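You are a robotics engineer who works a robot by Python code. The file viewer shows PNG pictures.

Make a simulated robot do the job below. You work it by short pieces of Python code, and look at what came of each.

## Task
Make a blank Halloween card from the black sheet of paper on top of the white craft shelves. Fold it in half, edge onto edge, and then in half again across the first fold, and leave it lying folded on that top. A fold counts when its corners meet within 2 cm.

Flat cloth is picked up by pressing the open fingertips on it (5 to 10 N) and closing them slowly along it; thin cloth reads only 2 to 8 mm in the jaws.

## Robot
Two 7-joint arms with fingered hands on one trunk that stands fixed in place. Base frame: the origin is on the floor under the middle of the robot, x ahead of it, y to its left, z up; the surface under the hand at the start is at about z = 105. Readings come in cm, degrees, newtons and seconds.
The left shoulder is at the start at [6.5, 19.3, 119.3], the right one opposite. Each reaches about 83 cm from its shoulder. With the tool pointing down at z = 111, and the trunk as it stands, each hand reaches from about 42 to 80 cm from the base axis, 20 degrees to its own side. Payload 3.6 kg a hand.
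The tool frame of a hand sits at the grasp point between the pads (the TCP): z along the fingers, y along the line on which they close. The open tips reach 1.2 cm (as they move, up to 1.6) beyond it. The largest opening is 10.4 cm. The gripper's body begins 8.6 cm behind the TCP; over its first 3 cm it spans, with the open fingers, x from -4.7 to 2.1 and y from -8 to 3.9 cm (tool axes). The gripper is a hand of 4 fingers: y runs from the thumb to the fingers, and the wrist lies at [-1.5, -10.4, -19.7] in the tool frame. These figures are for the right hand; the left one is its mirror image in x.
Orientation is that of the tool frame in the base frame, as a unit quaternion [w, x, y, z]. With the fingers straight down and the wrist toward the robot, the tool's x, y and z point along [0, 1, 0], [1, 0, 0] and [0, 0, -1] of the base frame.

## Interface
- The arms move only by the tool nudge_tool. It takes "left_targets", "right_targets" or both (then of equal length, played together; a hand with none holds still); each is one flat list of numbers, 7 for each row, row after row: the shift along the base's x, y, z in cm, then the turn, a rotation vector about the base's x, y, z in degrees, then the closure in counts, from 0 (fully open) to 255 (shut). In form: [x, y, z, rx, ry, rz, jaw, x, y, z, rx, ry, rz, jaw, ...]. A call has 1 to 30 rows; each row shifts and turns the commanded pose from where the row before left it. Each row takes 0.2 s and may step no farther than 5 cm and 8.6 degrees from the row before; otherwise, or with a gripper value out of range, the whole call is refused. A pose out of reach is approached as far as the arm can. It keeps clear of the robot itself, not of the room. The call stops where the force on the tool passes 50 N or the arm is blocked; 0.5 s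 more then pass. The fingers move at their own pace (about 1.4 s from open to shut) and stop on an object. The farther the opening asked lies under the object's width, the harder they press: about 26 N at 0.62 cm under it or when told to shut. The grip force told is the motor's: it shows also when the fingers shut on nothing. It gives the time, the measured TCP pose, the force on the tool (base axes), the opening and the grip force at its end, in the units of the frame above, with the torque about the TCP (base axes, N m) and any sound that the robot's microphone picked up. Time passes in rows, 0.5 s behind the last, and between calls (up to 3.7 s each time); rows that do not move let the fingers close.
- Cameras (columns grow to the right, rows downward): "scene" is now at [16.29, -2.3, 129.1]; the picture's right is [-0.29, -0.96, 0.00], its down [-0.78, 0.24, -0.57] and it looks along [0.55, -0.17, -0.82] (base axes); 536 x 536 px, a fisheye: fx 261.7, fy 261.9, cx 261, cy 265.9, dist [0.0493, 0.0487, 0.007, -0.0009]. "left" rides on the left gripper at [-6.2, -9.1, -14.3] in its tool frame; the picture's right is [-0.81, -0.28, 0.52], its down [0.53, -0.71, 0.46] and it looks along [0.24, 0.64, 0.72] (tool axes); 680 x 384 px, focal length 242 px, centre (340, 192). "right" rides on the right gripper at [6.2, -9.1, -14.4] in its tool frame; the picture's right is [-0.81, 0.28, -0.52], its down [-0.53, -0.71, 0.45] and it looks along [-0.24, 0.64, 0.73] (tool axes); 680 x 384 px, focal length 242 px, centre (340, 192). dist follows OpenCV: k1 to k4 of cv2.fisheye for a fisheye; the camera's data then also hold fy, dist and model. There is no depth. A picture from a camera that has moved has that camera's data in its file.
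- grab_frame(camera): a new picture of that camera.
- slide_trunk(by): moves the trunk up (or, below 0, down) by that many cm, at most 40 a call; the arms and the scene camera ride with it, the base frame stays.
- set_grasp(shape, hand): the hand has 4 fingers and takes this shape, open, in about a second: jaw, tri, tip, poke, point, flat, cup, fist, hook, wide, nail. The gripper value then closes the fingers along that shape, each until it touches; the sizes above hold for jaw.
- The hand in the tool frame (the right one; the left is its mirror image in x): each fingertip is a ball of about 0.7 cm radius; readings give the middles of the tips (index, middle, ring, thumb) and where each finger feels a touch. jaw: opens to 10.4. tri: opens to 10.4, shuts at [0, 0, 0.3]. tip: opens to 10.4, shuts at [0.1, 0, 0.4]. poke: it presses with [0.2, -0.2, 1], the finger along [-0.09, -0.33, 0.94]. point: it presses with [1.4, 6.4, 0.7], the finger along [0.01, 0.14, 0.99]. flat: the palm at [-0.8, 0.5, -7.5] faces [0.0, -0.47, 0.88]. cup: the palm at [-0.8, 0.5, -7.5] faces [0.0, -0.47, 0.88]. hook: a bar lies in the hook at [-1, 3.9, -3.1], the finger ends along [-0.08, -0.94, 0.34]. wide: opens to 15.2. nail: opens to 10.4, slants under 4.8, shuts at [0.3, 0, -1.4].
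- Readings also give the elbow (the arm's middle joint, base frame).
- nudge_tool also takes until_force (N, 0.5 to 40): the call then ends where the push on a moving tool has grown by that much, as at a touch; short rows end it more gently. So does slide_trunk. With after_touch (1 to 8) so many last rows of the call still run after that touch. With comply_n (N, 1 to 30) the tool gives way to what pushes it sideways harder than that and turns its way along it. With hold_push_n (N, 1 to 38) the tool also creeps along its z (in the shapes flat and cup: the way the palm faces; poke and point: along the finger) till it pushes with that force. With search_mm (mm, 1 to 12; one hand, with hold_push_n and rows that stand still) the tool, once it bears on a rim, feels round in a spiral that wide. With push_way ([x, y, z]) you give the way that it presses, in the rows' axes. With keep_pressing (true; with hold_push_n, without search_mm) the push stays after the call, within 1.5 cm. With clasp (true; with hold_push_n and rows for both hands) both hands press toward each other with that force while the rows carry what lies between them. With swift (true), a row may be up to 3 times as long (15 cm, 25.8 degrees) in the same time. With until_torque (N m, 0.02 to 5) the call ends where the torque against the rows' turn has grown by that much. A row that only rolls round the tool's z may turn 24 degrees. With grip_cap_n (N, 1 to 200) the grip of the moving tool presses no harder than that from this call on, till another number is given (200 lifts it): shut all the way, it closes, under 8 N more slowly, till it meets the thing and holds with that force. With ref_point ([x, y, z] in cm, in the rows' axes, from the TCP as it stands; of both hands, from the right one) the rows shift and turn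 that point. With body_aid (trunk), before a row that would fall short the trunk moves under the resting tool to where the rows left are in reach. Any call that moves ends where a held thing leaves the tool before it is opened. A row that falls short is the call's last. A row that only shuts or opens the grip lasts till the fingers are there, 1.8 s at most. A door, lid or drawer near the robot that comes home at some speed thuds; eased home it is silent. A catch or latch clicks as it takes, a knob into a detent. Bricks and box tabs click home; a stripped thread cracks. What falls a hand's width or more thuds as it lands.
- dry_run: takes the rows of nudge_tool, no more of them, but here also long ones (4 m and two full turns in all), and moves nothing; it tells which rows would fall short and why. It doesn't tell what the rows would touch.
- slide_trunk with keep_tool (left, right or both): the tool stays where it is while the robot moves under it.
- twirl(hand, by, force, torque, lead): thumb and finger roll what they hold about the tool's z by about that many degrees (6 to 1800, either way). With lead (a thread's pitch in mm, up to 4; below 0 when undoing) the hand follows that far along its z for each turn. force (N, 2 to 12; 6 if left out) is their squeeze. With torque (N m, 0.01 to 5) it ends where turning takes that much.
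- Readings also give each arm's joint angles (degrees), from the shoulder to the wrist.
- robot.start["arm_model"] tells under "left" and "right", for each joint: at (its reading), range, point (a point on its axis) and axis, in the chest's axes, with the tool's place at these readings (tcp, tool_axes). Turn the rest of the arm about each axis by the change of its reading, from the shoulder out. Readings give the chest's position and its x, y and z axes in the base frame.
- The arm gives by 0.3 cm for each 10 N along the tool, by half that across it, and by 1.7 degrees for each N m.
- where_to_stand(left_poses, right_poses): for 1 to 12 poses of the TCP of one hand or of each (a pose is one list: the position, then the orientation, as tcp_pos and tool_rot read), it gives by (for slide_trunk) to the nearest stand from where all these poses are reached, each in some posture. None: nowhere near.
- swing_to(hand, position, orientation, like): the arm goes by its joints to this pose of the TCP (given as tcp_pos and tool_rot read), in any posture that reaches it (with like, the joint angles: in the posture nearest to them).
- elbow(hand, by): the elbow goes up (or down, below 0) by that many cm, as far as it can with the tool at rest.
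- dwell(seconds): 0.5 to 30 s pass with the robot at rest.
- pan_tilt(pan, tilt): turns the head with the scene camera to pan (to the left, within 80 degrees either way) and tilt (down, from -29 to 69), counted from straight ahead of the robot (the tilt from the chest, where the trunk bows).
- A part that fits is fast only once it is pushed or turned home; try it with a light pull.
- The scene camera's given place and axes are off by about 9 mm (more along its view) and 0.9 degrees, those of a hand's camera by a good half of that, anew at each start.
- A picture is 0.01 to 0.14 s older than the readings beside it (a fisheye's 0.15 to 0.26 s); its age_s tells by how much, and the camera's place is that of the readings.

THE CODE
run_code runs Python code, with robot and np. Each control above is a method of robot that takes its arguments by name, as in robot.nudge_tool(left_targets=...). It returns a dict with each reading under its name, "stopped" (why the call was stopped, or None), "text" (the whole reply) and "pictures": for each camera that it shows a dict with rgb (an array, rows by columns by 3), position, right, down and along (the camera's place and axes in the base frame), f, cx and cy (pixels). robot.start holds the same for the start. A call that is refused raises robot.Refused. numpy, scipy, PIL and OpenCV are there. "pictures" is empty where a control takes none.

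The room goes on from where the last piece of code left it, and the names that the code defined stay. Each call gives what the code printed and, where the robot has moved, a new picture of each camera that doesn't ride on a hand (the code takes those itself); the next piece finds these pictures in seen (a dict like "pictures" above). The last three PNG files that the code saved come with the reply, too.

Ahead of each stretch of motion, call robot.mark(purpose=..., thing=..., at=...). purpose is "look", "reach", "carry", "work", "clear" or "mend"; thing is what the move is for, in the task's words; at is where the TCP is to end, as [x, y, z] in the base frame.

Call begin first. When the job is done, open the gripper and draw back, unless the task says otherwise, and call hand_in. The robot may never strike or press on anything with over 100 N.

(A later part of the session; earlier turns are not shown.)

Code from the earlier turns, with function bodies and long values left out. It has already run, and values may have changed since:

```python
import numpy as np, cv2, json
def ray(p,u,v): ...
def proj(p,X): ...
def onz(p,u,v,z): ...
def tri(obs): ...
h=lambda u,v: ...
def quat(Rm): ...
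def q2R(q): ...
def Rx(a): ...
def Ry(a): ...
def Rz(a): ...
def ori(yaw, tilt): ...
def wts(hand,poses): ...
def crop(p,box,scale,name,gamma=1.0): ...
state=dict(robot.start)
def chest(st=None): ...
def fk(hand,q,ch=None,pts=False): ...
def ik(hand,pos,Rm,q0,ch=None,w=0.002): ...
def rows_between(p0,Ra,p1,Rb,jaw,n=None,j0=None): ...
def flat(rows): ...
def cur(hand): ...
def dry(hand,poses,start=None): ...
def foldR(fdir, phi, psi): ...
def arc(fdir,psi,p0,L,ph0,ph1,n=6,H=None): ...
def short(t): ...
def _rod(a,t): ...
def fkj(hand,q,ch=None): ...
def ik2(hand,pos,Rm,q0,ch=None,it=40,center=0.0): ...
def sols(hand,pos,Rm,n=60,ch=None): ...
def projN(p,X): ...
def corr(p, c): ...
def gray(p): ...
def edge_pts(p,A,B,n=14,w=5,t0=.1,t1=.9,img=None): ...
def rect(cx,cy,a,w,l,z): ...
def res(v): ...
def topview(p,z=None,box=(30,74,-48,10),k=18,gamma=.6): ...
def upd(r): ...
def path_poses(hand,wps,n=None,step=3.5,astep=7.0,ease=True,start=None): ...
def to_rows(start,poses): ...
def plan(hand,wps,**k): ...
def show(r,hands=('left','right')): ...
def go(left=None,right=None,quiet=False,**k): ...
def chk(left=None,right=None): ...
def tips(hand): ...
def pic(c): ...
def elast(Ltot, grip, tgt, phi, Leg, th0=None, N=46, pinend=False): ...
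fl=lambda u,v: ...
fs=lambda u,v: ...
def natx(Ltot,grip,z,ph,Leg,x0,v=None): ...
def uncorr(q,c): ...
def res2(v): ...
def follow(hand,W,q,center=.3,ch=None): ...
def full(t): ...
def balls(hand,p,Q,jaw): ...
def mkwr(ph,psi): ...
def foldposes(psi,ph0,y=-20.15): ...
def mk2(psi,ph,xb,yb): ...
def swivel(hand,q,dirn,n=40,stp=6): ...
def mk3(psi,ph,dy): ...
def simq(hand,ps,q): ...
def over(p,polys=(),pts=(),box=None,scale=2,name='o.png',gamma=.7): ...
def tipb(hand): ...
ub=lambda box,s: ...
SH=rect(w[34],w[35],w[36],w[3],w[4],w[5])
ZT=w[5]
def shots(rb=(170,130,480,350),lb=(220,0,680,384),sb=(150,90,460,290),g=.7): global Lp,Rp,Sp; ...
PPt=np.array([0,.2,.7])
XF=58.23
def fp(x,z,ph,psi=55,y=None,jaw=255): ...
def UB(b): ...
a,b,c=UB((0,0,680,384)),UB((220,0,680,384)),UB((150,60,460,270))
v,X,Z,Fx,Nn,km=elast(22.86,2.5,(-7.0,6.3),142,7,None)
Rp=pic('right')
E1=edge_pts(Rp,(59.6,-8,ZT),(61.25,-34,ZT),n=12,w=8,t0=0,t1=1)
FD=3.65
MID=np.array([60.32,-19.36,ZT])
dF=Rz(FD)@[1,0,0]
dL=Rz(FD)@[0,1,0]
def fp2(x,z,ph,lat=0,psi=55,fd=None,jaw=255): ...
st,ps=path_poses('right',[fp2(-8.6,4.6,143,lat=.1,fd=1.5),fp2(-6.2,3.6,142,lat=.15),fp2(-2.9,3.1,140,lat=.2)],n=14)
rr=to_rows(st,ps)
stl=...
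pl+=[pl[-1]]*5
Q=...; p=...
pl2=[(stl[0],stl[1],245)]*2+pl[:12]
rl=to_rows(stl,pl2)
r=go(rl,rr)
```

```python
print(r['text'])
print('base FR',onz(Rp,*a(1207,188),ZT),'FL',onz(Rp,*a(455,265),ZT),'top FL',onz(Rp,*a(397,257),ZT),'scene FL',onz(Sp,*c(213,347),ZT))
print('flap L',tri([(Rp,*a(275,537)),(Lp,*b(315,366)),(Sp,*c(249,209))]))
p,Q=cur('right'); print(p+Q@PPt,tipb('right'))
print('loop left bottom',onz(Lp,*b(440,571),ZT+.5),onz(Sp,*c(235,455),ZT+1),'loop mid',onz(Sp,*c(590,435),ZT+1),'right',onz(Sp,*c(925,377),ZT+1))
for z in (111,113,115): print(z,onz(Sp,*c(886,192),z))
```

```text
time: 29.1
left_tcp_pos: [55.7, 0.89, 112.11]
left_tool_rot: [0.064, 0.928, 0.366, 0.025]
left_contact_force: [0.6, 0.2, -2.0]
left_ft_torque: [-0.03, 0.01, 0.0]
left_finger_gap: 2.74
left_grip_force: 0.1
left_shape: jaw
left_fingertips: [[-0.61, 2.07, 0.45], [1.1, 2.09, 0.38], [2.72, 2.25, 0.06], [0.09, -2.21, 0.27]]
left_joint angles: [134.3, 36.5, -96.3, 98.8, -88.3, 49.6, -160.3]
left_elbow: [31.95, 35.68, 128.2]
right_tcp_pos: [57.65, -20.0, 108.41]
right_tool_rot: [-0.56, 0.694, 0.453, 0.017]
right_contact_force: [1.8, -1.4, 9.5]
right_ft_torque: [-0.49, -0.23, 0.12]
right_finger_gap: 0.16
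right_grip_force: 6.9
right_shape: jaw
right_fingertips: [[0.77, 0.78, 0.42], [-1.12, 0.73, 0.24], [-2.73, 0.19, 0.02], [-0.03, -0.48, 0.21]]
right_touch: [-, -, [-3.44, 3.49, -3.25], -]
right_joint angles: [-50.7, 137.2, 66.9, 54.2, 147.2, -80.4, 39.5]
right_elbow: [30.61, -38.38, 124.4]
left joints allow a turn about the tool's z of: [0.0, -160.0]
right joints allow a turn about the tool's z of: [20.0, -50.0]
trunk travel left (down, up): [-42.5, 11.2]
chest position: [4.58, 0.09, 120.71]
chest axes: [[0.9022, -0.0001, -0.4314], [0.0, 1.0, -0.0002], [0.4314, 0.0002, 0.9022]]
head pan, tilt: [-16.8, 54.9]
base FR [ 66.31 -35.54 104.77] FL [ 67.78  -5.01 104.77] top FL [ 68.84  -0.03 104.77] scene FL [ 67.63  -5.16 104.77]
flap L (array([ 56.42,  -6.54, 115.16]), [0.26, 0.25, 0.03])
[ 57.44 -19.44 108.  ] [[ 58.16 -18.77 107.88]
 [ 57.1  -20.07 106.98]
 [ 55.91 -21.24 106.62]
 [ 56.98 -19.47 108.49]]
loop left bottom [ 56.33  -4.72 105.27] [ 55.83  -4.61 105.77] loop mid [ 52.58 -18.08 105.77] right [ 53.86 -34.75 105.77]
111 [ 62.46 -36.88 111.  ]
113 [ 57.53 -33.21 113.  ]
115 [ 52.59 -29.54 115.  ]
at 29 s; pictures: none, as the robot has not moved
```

```python
def fa(x,y,z,ph,fd=0,psi=55,jaw=255):
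    Q=foldR(fd,ph,psi); return (np.array([x,y,z])-Q@PPt,Q,jaw)
st,ps=path_poses('right',[fa(56.6,-19.5,109.6,140,3),fa(53.3,-19.7,112,137,1.5),fa(48.5,-19.9,113,131),fa(43.8,-20,113,125)],n=14)
rr=to_rows(st,ps); t=chk(right=rr); print(t); assert t.startswith('every')
robot.mark(purpose='mend',thing='black sheet of paper',at=[float(x) for x in ps[-1][0]])
r=go(right=rr)
shots(rb=(0,0,680,384),lb=(220,0,680,384),sb=(150,60,460,270))
```

```text
every row is in reach
right fingertips at the last pose, as now bent (base frame): [[44.6, -19.9, 113.0], [43.8, -20.9, 112.1], [42.6, -22.1, 111.4], [43.3, -20.4, 113.5]]
t 32.7 stopped None
  right [43.69, -20.54, 113.35] [-0.503, 0.697, 0.496, 0.123] F [0.0, -1.0, 0.4] gap 0.0 5.7 q [-28.2, 102.4, 63.4, 108.3, 130.5, -63.7, 58.1]
   > right joints allow a turn about the tool's z of: [110.0, -50.0]
at 33 s; pictures: scene, r.png, l.png, s.png
```

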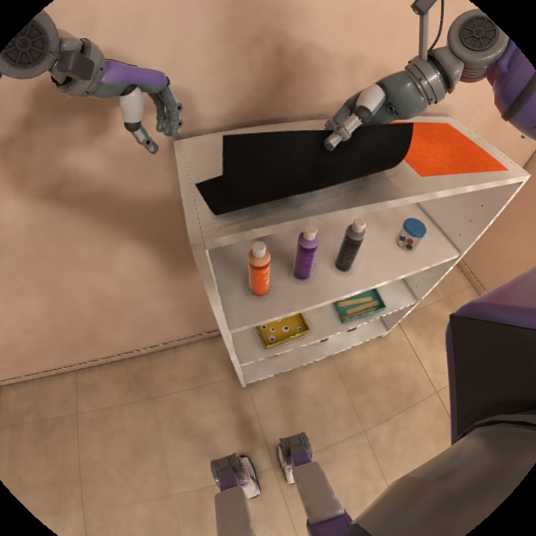

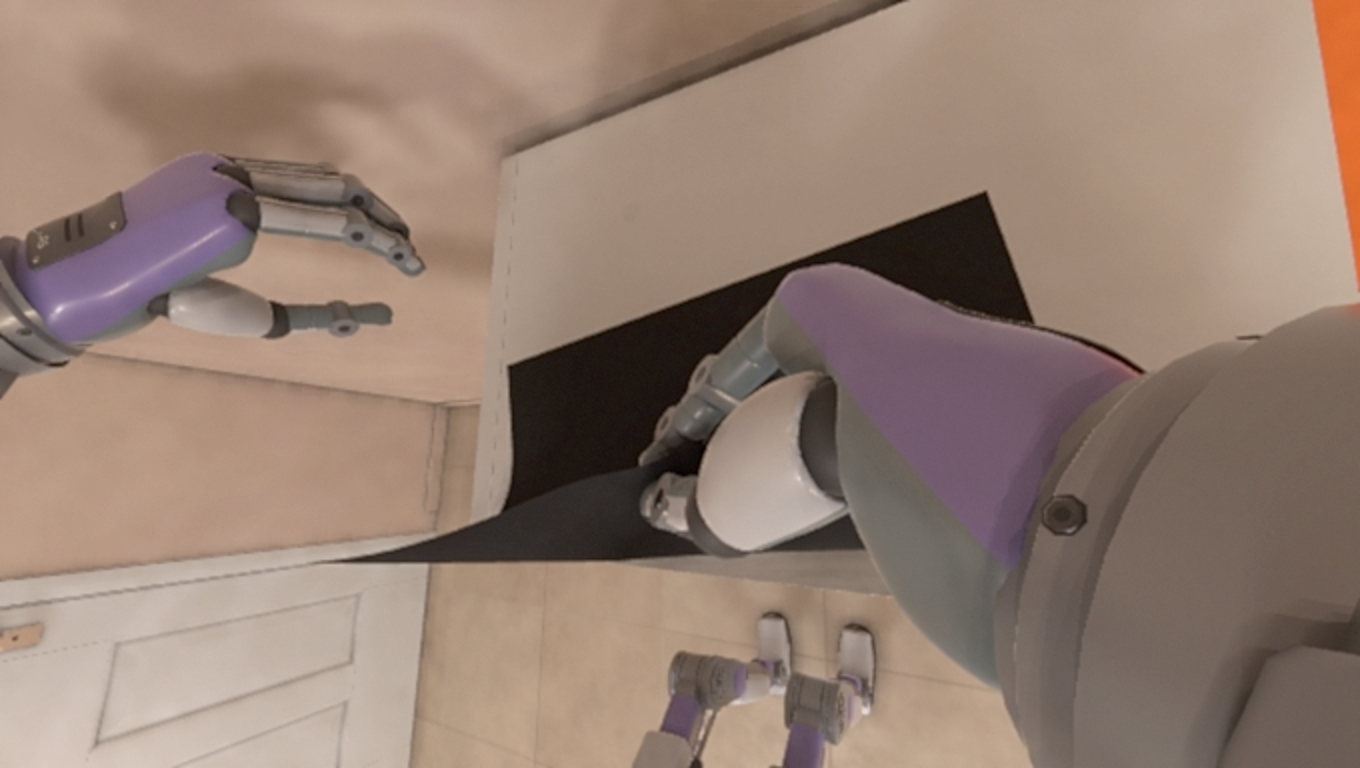

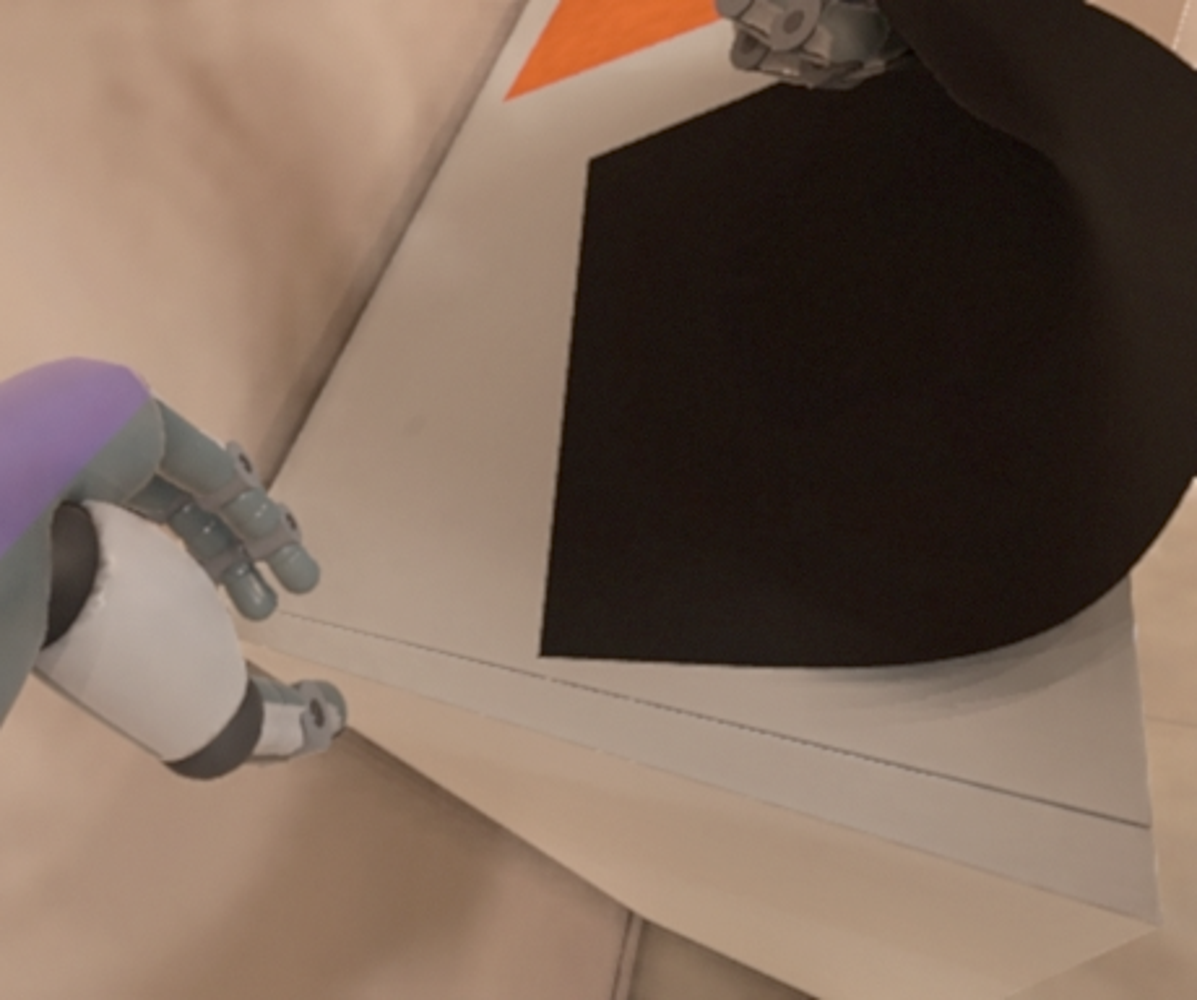

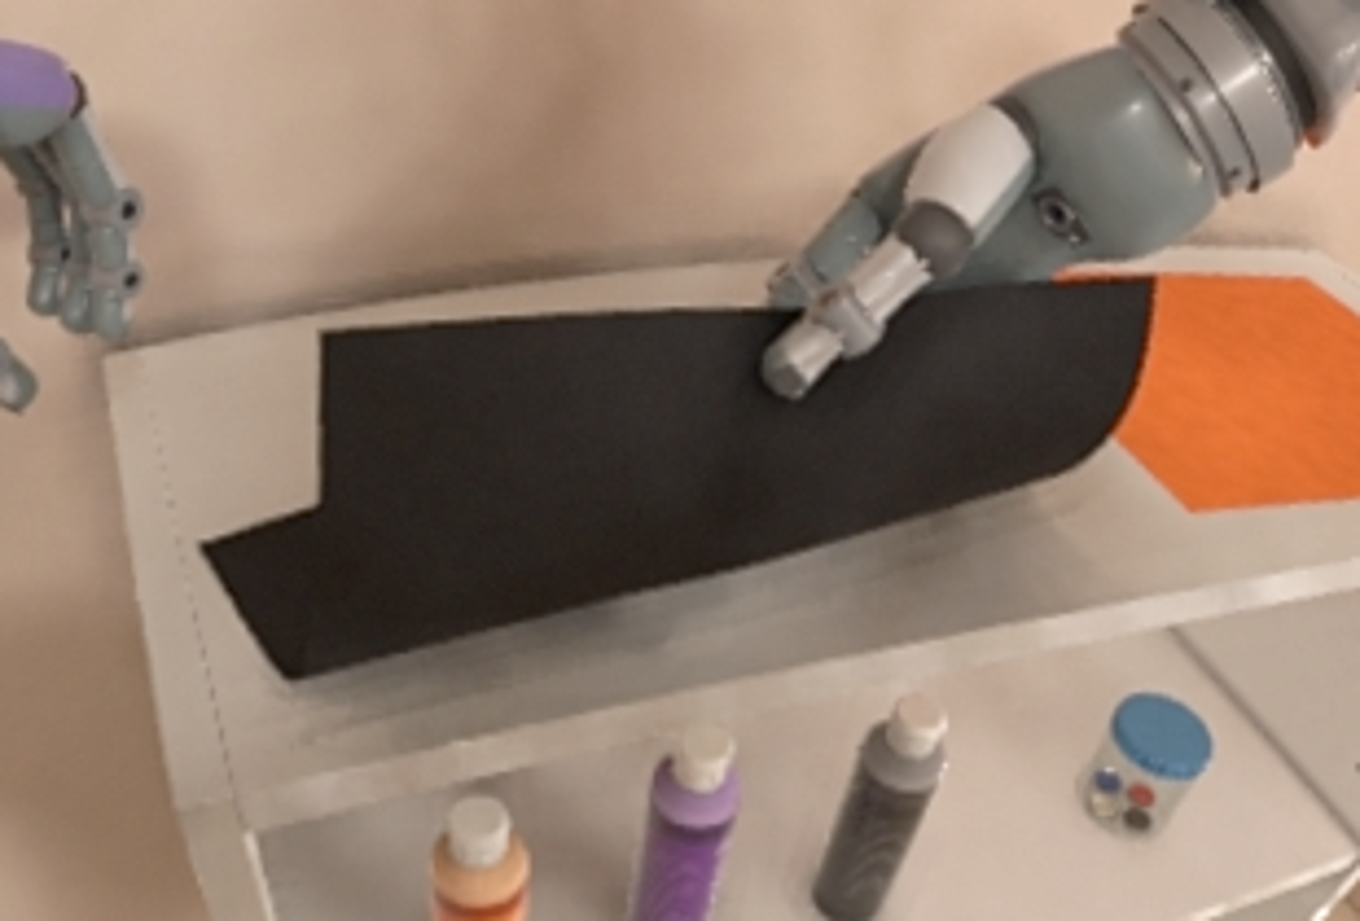

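```python
print(state['right_fingertips'])
FR=tri([(Rp,*a(987,191)),(Lp,*b(588,159))]); FL=tri([(Rp,*a(508,365)),(Lp,*b(539,656)),(Sp,*c(200,543))]); print(FR,FL)
print('onz FR',onz(Rp,*a(987,191),ZT),onz(Lp,*b(588,159),ZT),'FL',onz(Rp,*a(508,365),ZT),onz(Lp,*b(539,656),ZT),onz(Sp,*c(200,543),ZT))
print('flap L',tri([(Rp,*a(305,563)),(Sp,*c(323,331))]))
for z in (113,114,115,116,117): print(z,onz(Sp,*c(1155,275),z),onz(Sp,*c(323,331),z))
p,Q=cur('right'); print(p+Q@PPt,tipb('right'))
crop(Rp,(280,180,400,300),8,'r.png',.5); crop(Lp,(400,0,680,200),4.8,'l.png',.45); crop(Sp,(280,90,400,190),9,'s.png',.5)
```

```text
[[0.61, 0.84, 0.42], [-1.12, 0.57, 0.28], [-2.78, 0.11, -0.1], [-0.03, -0.48, 0.21]]
(array([ 57.28, -32.32, 104.57]), [0.17, 0.17]) (array([ 51.67,  -2.38, 104.84]), [0.13, 0.17, 0.15])
onz FR [ 56.99 -32.3  104.77] [ 57.34 -32.08 104.77] FL [ 51.56  -2.34 104.77] [ 51.81  -2.27 104.77] [ 51.86  -2.53 104.77]
flap L (array([ 40.26,  -6.1 , 117.96]), [0.05, 0.05])
113 [ 48.78 -40.88 113.  ] [ 50.26  -7.7  113.  ]
114 [ 46.83 -38.59 114.  ] [ 48.23  -7.38 114.  ]
115 [ 44.88 -36.29 115.  ] [ 46.19  -7.06 115.  ]
116 [ 42.93 -34.   116.  ] [ 44.15  -6.74 116.  ]
117 [ 40.98 -31.71 117.  ] [ 42.11  -6.41 117.  ]
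[ 43.62 -19.96 112.91] [[ 44.36 -19.44 112.85]
 [ 43.36 -20.53 111.91]
 [ 42.32 -21.79 111.24]
 [ 43.05 -19.97 113.28]]
at 33 s; pictures: r.png, l.png, s.png
```

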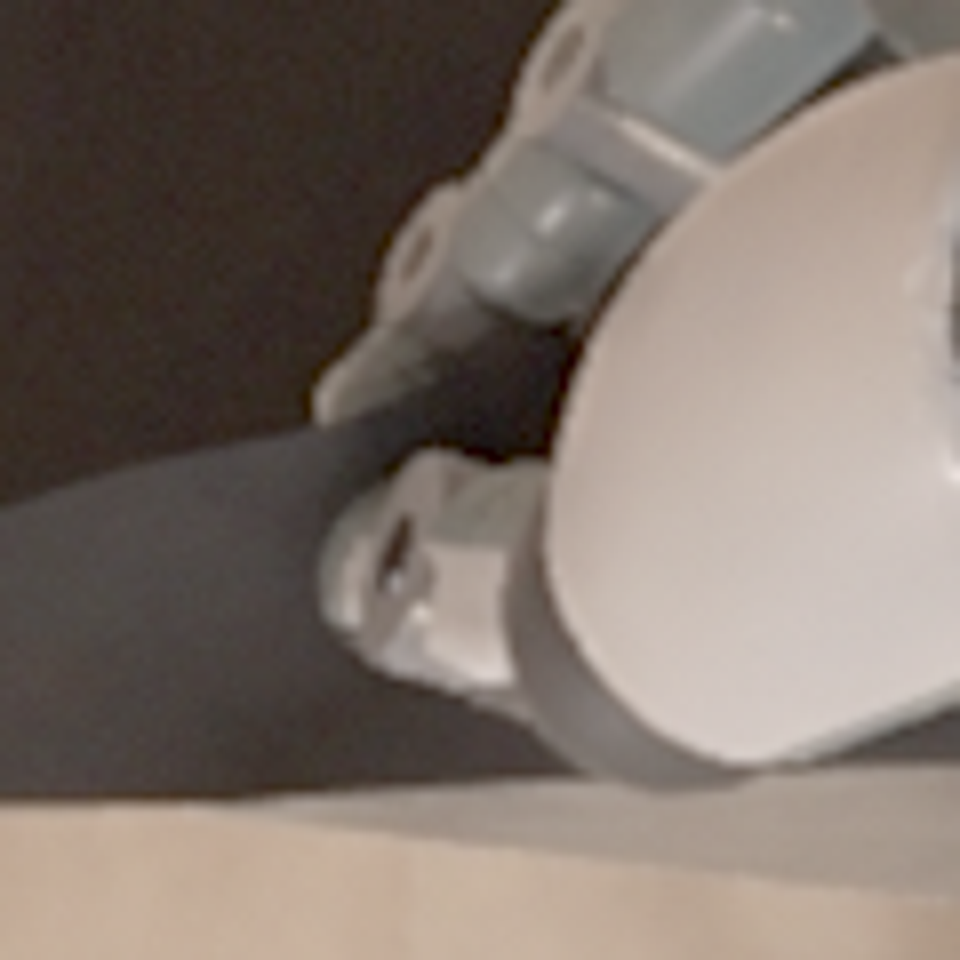

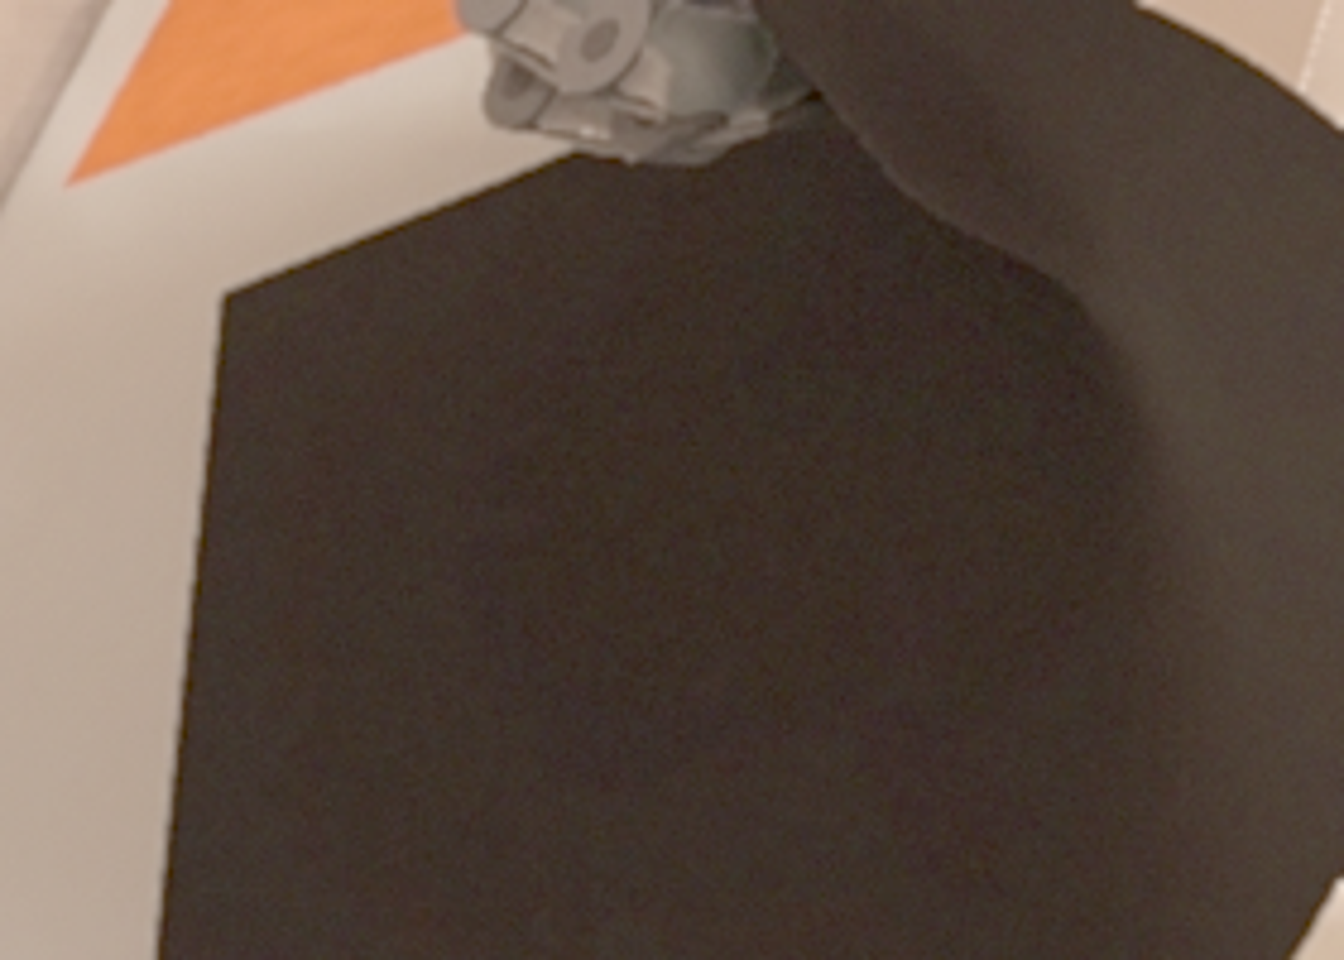

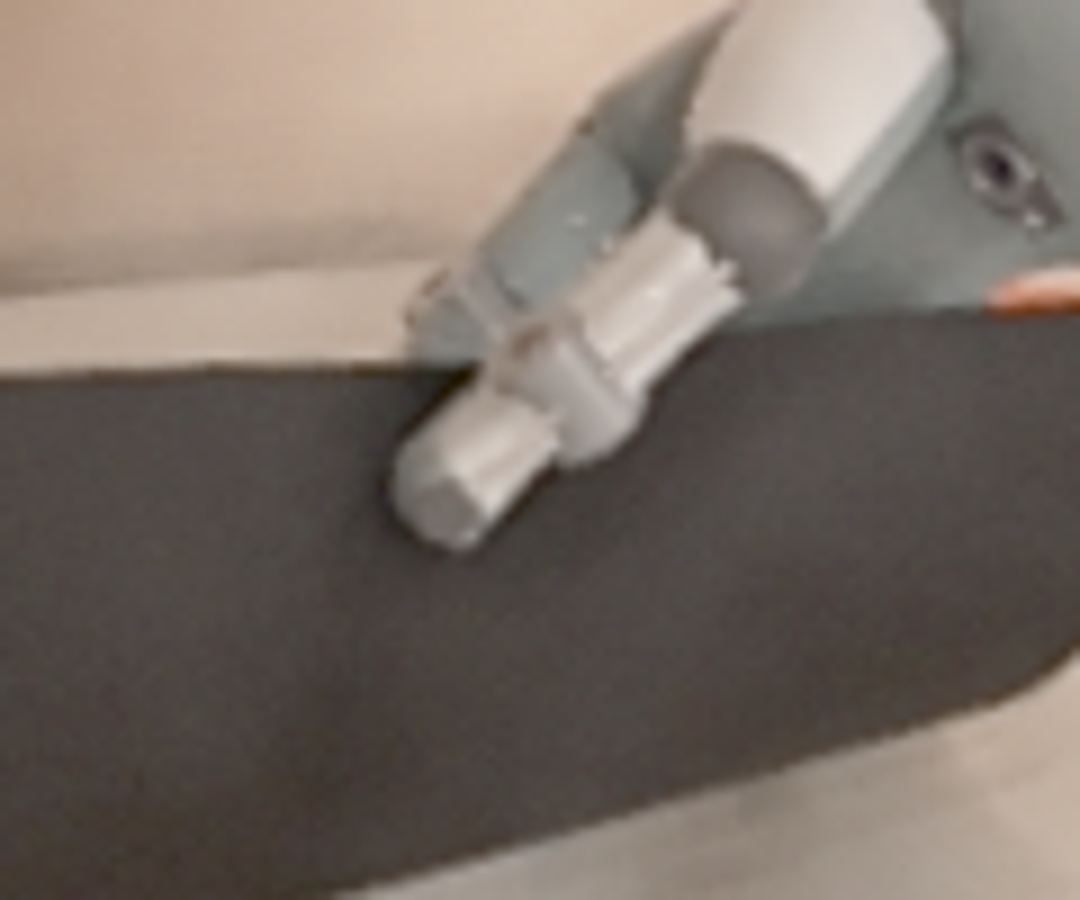

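```python
O=np.array([51.72,-2.36,ZT]); FD=10.4; dF=Rz(FD)@[1,0,0]; dL=Rz(FD)@[0,1,0]; MID=O-dL*15.24
for yaw,tilt in [(-60,35),(-55,35),(-65,35)]:
    QL=ori(yaw,tilt); tipm=np.array([1.1,5.3,.5]); tgt=O-1.4*dF-1.5*dL+[0,0,1.0+.9]
    pL=tgt-QL@tipm
    stl,pl=path_poses('left',[(pL+[1.8,2,5],ori((yaw-47)/2,tilt*.7),80),(pL,QL,30)],n=10)
    print(yaw,tilt,pL,full(chk(left=to_rows(stl,pl))),simq('left',pl,np.array(state['left_joint angles'])))
QL=ori(-58,35); pL=tgt-QL@tipm
stl,pl=path_poses('left',[(pL+[1.8,2,5],ori(-53,25),80),(pL,QL,30)],n=10)
for p_,Q_,j in pl:
    B=balls('left',p_,Q_,j); print(p_,int(j),'th',B['th'],'idx',B['idx'],'mid',B['mid'],'ring',B['ring'])
```

```text
-60 35 [ 47.35  -0.63 104.04] every row is in reach (array([ 108.53,   55.21,  -92.92,  124.94, -134.67,   16.5 , -141.69]), np.float64(0.002777727636449751))
-55 35 [ 47.06  -0.93 104.04] every row is in reach (array([ 105.46,   54.64,  -89.99,  128.76, -149.73,   24.32, -126.54]), np.float64(0.00258360932015967))
-65 35 [ 47.66  -0.36 104.04] every row is in reach (array([ 116.15,   54.6 , -101.48,  120.74, -105.94,    8.49, -169.16]), np.float64(0.016345192592682266))
[ 54.65   1.   112.05] 172 th [ 53.14   2.65 110.79] idx [ 55.92  -1.29 111.58] mid [ 57.18  -0.14 111.57] ring [ 58.31   0.98 111.96]
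[ 53.45   1.1  111.81] 157 th [ 51.79   2.97 110.4 ] idx [ 54.9   -1.44 111.52] mid [ 56.17  -0.32 111.52] ring [ 57.32   0.81 111.9 ]
[ 52.18   1.19 111.36] 139 th [ 50.37   3.29 109.73] idx [ 53.81  -1.66 111.32] mid [ 55.11  -0.56 111.31] ring [ 56.26   0.56 111.69]
[ 50.95   1.23 110.7 ] 119 th [ 49.01   3.59 108.79] idx [ 52.77  -1.94 110.96] mid [ 54.08  -0.86 110.96] ring [ 55.24   0.25 111.33]
[ 49.87   1.25 109.89] 99 th [ 47.81   3.86 107.65] idx [ 51.85  -2.24 110.51] mid [ 53.18  -1.19 110.51] ring [ 54.35  -0.09 110.87]
[ 49.     1.25 109.01] 79 th [ 46.86   4.1  106.4 ] idx [ 51.11  -2.55 110.03] mid [ 52.47  -1.52 110.03] ring [ 53.64  -0.43 110.39]
[ 48.32   0.99 107.89] 64 th [ 46.18   3.99 104.96] idx [ 50.45  -3.03 109.28] mid [ 51.84  -2.04 109.28] ring [ 53.03  -0.96 109.63]
[ 47.79   0.42 106.53] 50 th [ 45.67   3.55 103.28] idx [ 49.92  -3.79 108.27] mid [ 51.33  -2.84 108.26] ring [ 52.54  -1.77 108.61]
[ 47.43  -0.21 105.17] 39 th [ 45.34   3.01 101.64] idx [ 49.54  -4.57 107.23] mid [ 50.97  -3.65 107.23] ring [ 52.19  -2.59 107.57]
[ 47.23  -0.75 104.04] 30 th [ 45.17   2.55 100.28] idx [ 49.31  -5.21 106.37] mid [ 50.75  -4.31 106.37] ring [ 51.99  -3.27 106.69]
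at 33 s; pictures: scene
```

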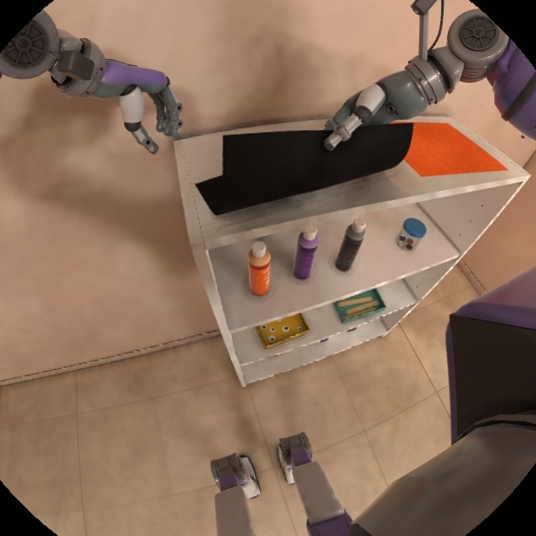

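```python
robot.mark(purpose='mend',thing='far-left corner of the black sheet of paper',at=[47.2,-0.7,103.3])
r=go(left=to_rows(stl,pl))
r=go(left=[[0,0,-.15,0,0,0,30]]*2+[[0,0,0,0,0,0,30]]*5,hold_push_n=6,push_way=[0,0,-1],keep_pressing=True)
print(r['text']); print(tips('left'))
shots(rb=(0,0,680,384),lb=(220,0,680,384),sb=(150,60,460,270))
```

```text
t 35.1 stopped None
  left [47.44, -0.57, 103.93] [0.289, 0.916, 0.265, 0.083] F [0.0, 0.7, -1.1] gap 9.38 0.1 q [105.8, 55.4, -89.8, 126.7, -140.6, 20.1, -136.1]
   > left joints allow a turn about the tool's z of: [80.0, -360.0]
t 37.0 stopped None
  left [47.43, -0.68, 102.78] [0.294, 0.915, 0.264, 0.085] F [0.6, -0.5, 4.2] gap 9.16 0.0 q [102.2, 55.3, -88.5, 126.3, -144.0, 19.4, -135.6]
   > left_mean force: [0.29, 0.08, 2.9]
   > right_mean force: [0.01, 0.15, 0.03]
   > left joints allow a turn about the tool's z of: [80.0, -360.0]
time: 37.0
left_tcp_pos: [47.43, -0.68, 102.78]
left_tool_rot: [0.294, 0.915, 0.264, 0.085]
left_contact_force: [0.6, -0.5, 4.2]
left_mean force: [0.29, 0.08, 2.9]
left_still pressing with: 6
left_ft_torque: [-0.16, -0.08, 0.03]
left_finger_gap: 9.16
left_grip_force: 0.0
left_shape: jaw
left_fingertips: [[-0.62, 5.33, 0.29], [1.09, 5.4, 0.28], [2.81, 5.49, 0.11], [-0.04, -5.45, 0.32]]
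left_joint angles: [102.2, 55.3, -88.5, 126.3, -144.0, 19.4, -135.6]
left_elbow: [26.09, 43.05, 114.83]
right_tcp_pos: [43.69, -20.55, 113.32]
right_tool_rot: [-0.503, 0.697, 0.496, 0.123]
right_contact_force: [0.6, -0.5, -0.2]
right_mean force: [0.01, 0.15, 0.03]
right_ft_torque: [0.0, -0.02, 0.02]
right_finger_gap: 0.0
right_grip_force: 5.2
right_shape: jaw
right_fingertips: [[0.61, 0.84, 0.42], [-1.12, 0.57, 0.28], [-2.78, 0.11, -0.1], [-0.03, -0.48, 0.21]]
right_joint angles: [-28.2, 102.5, 63.4, 108.2, 130.6, -63.8, 58.1]
right_elbow: [14.69, -48.93, 124.11]
left joints allow a turn about the tool's z of: [80.0, -360.0]
trunk travel left (down, up): [-42.5, 11.2]
chest position: [4.5, -0.01, 120.51]
chest axes: [[0.9008, 0.0, -0.4342], [0.0, 1.0, 0.0], [0.4342, 0.0, 0.9008]]
head pan, tilt: [-16.8, 54.9]
[[ 49.3   -4.82 105.65]
 [ 50.78  -3.95 105.7 ]
 [ 52.22  -3.01 105.89]
 [ 45.14   2.89  99.34]]
at 37 s; pictures: scene, r.png, l.png, s.png
```

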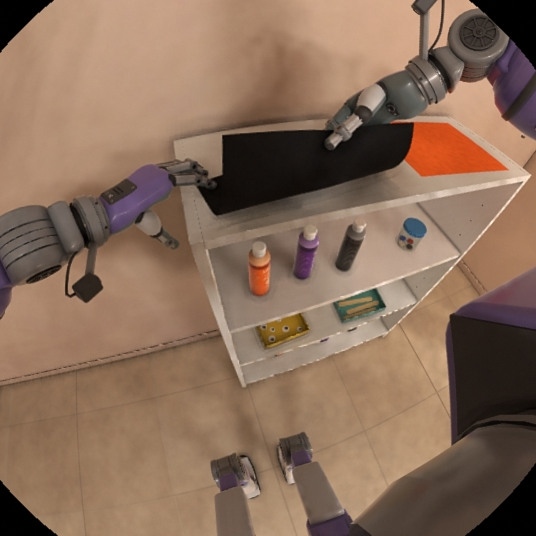

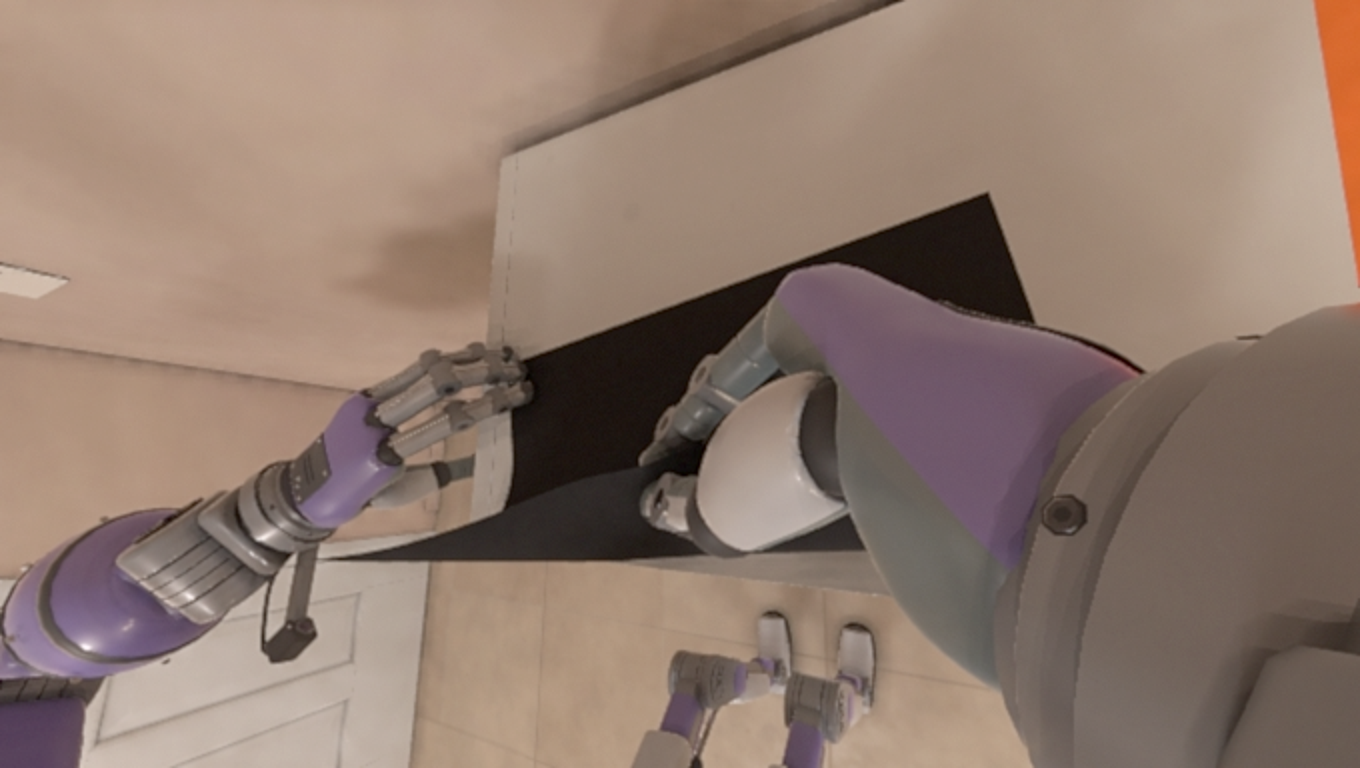

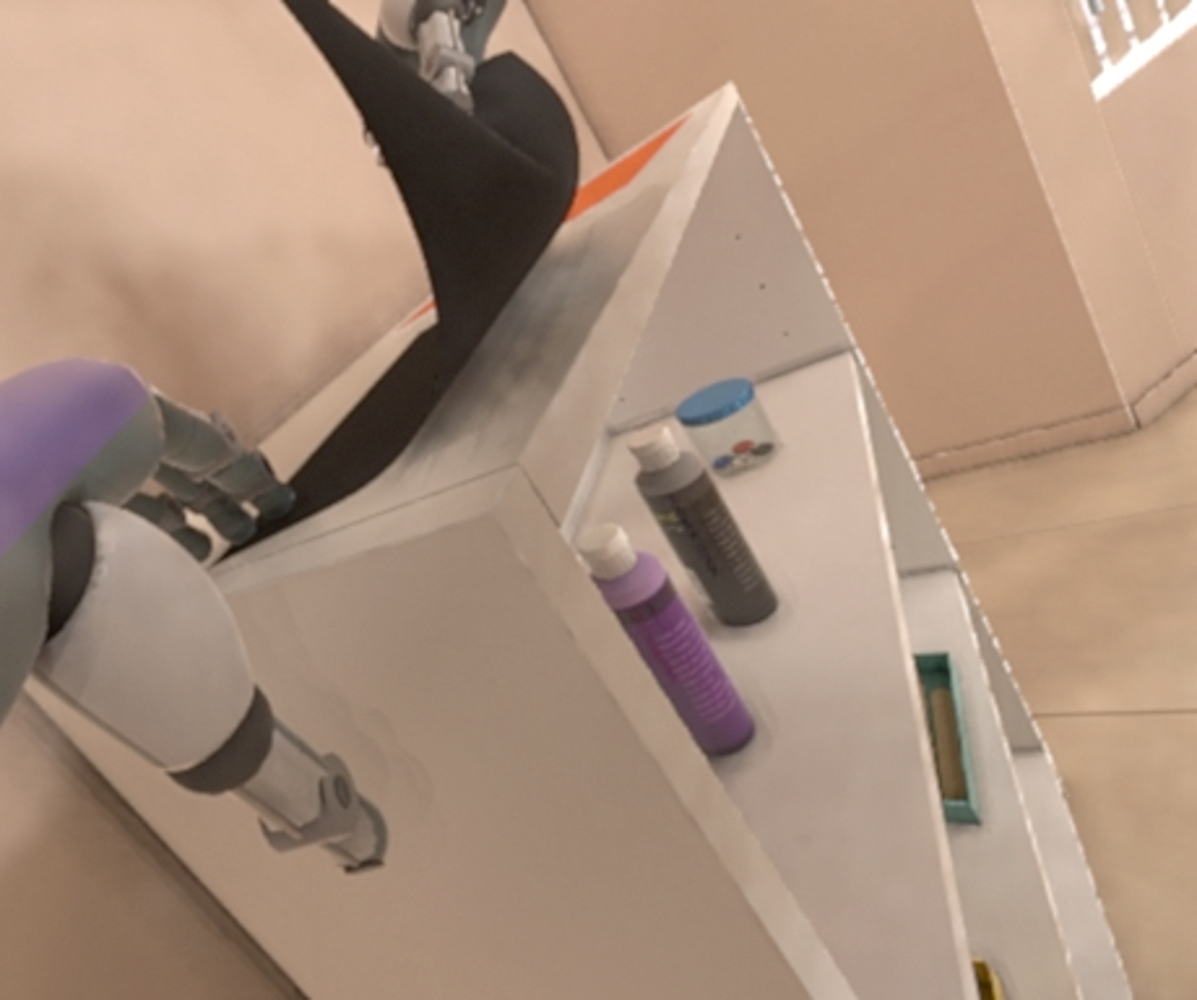

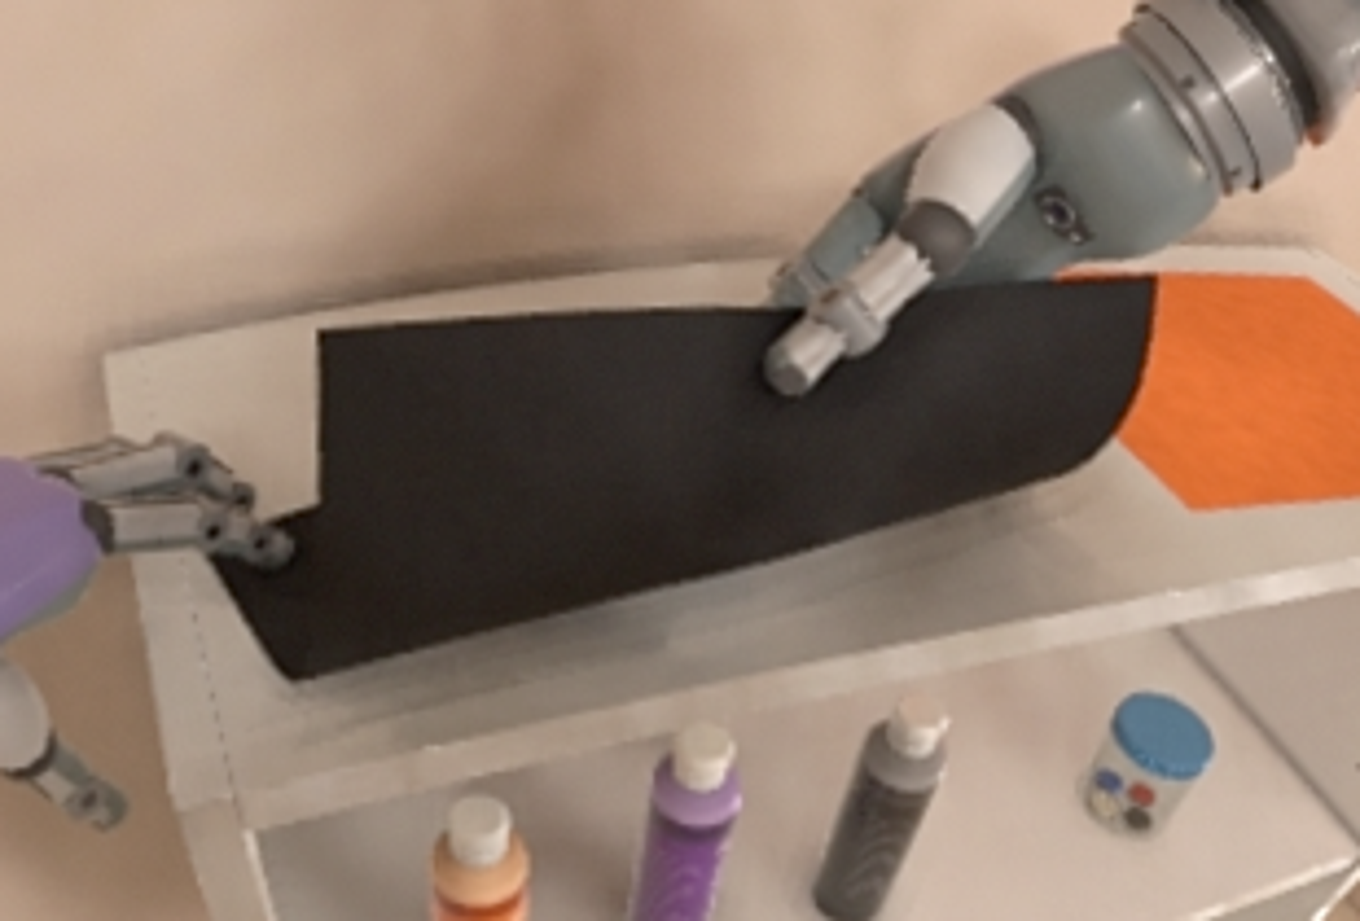

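```python
def freeang(Ltot,grip,x,z,Leg=8):
    v=None;best=None
    for ph in range(100,200,10):
        v,X,Z,Fx,Nn,km=elast(Ltot,grip,(x,z),ph,Leg,v); m=np.radians(ph)-v[-2]
        if best is None or abs(m)<best[0]: best=(abs(m),ph,Fx/Nn,1/km)
    return best[1:]
for x,z in [(-11,8),(-8,8),(-5.5,7),(-3.5,5.5),(-2.6,4.3)]: print(x,z,freeang(22.86,2.5,x,z))
LAT=0.45
wp=[fp2(-8.3,8.2,137,lat=-.2,fd=3),fp2(-5.3,7.2,150,lat=.25,fd=7.5),fp2(-3.4,5.6,158,lat=LAT,fd=10),fp2(-2.8,4.5,160,lat=LAT)]
st,ps=path_poses('right',wp,n=14); rr=to_rows(st,ps); print(chk(right=rr)); print(simq('right',ps,np.array(state['right_joint angles'])))
for p_,Q_,j in ps[-3:]: print(p_+Q_@PPt,'knuckle',p_+Q_@[-3.44,3.49,-3.25],'back',p_+Q_@[-4.7,3.9,-8.6],'cam',p_+Q_@[6.2,-9.1,-14.4],'wrist',p_+Q_@[-1.5,-10.4,-19.7])
```

```text
-11 8 (100, np.float64(0.6751778015661741), np.float64(4.341078819987592))
-8 8 (100, np.float64(0.9042715090964034), np.float64(3.89963156146936))
-5.5 7 (170, np.float64(0.11938427322161176), np.float64(2.7465380800249566))
-3.5 5.5 (190, np.float64(0.003039828567344672), np.float64(2.5410392279819494))
-2.6 4.3 (190, np.float64(-0.05115272752069626), np.float64(2.2604538139086436))
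every row is in reach
right fingertips at the last pose, as now bent (base frame): [[52.5, -17.2, 108.9], [51.4, -18.5, 108.7], [50.3, -19.9, 108.7], [51.8, -17.8, 110.0]]
(array([-49.17, 142.86,  62.03,  51.65, 152.43, -98.01,  47.54]), np.float64(0.001241848699831458))
[ 50.73 -17.6  110.75] knuckle [ 52.38 -22.6  107.51] back [ 55.23 -27.3  107.95] cam [ 60.99 -24.8  124.74] wrist [ 58.98 -34.02 124.64]
[ 51.22 -17.49 110.11] knuckle [ 52.81 -22.49 106.85] back [ 55.72 -27.16 107.21] cam [ 62.02 -24.51 123.78] wrist [ 60.09 -33.75 123.8 ]
[ 51.64 -17.41 109.27] knuckle [ 53.17 -22.43 105.99] back [ 56.11 -27.08 106.3 ] cam [ 62.8  -24.32 122.71] wrist [ 60.92 -33.57 122.81]
at 37 s; pictures: scene
```

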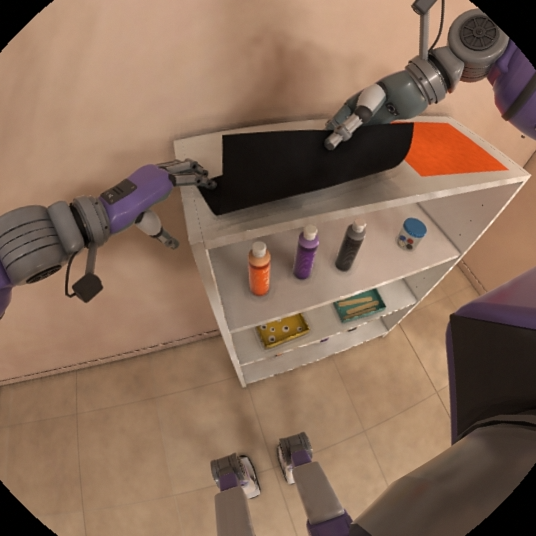

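```python
robot.mark(purpose='work',thing='black sheet of paper, first fold',at=[float(x) for x in ps[-1][0]])
r=go(right=rr); show(r,['left']); print([l for l in r['text'].split('\n') if 'touch' in l or 'fingertips' in l])
shots(rb=(0,0,680,384),lb=(220,0,680,384),sb=(150,60,460,270))
```

```text
t 40.3 stopped None
  right [52.04, -17.9, 109.78] [-0.616, 0.667, 0.391, -0.151] F [-0.3, -0.3, 0.4] gap 0.0 5.7 q [-48.9, 142.3, 65.0, 52.1, 150.5, -99.2, 49.1]
   > right joints allow a turn about the tool's z of: [10.0, -50.0]
t 40.3 stopped None
  left [47.31, -0.71, 102.95] [0.295, 0.914, 0.266, 0.086] F [1.1, 0.4, 4.3] gap 9.25 0.0 q [103.8, 55.7, -88.3, 127.0, -142.7, 19.8, -135.8]
   > right joints allow a turn about the tool's z of: [10.0, -50.0]
['left_fingertips: [[-0.64, 5.25, 0.35], [1.12, 5.27, 0.39], [2.81, 5.49, 0.11], [-0.04, -5.45, 0.32]]', 'right_fingertips: [[0.59, 0.89, 0.49], [-1.12, 0.57, 0.28], [-2.78, 0.11, -0.1], [-0.03, -0.48, 0.21]]']
at 40 s; pictures: scene, r.png, l.png, s.png
```

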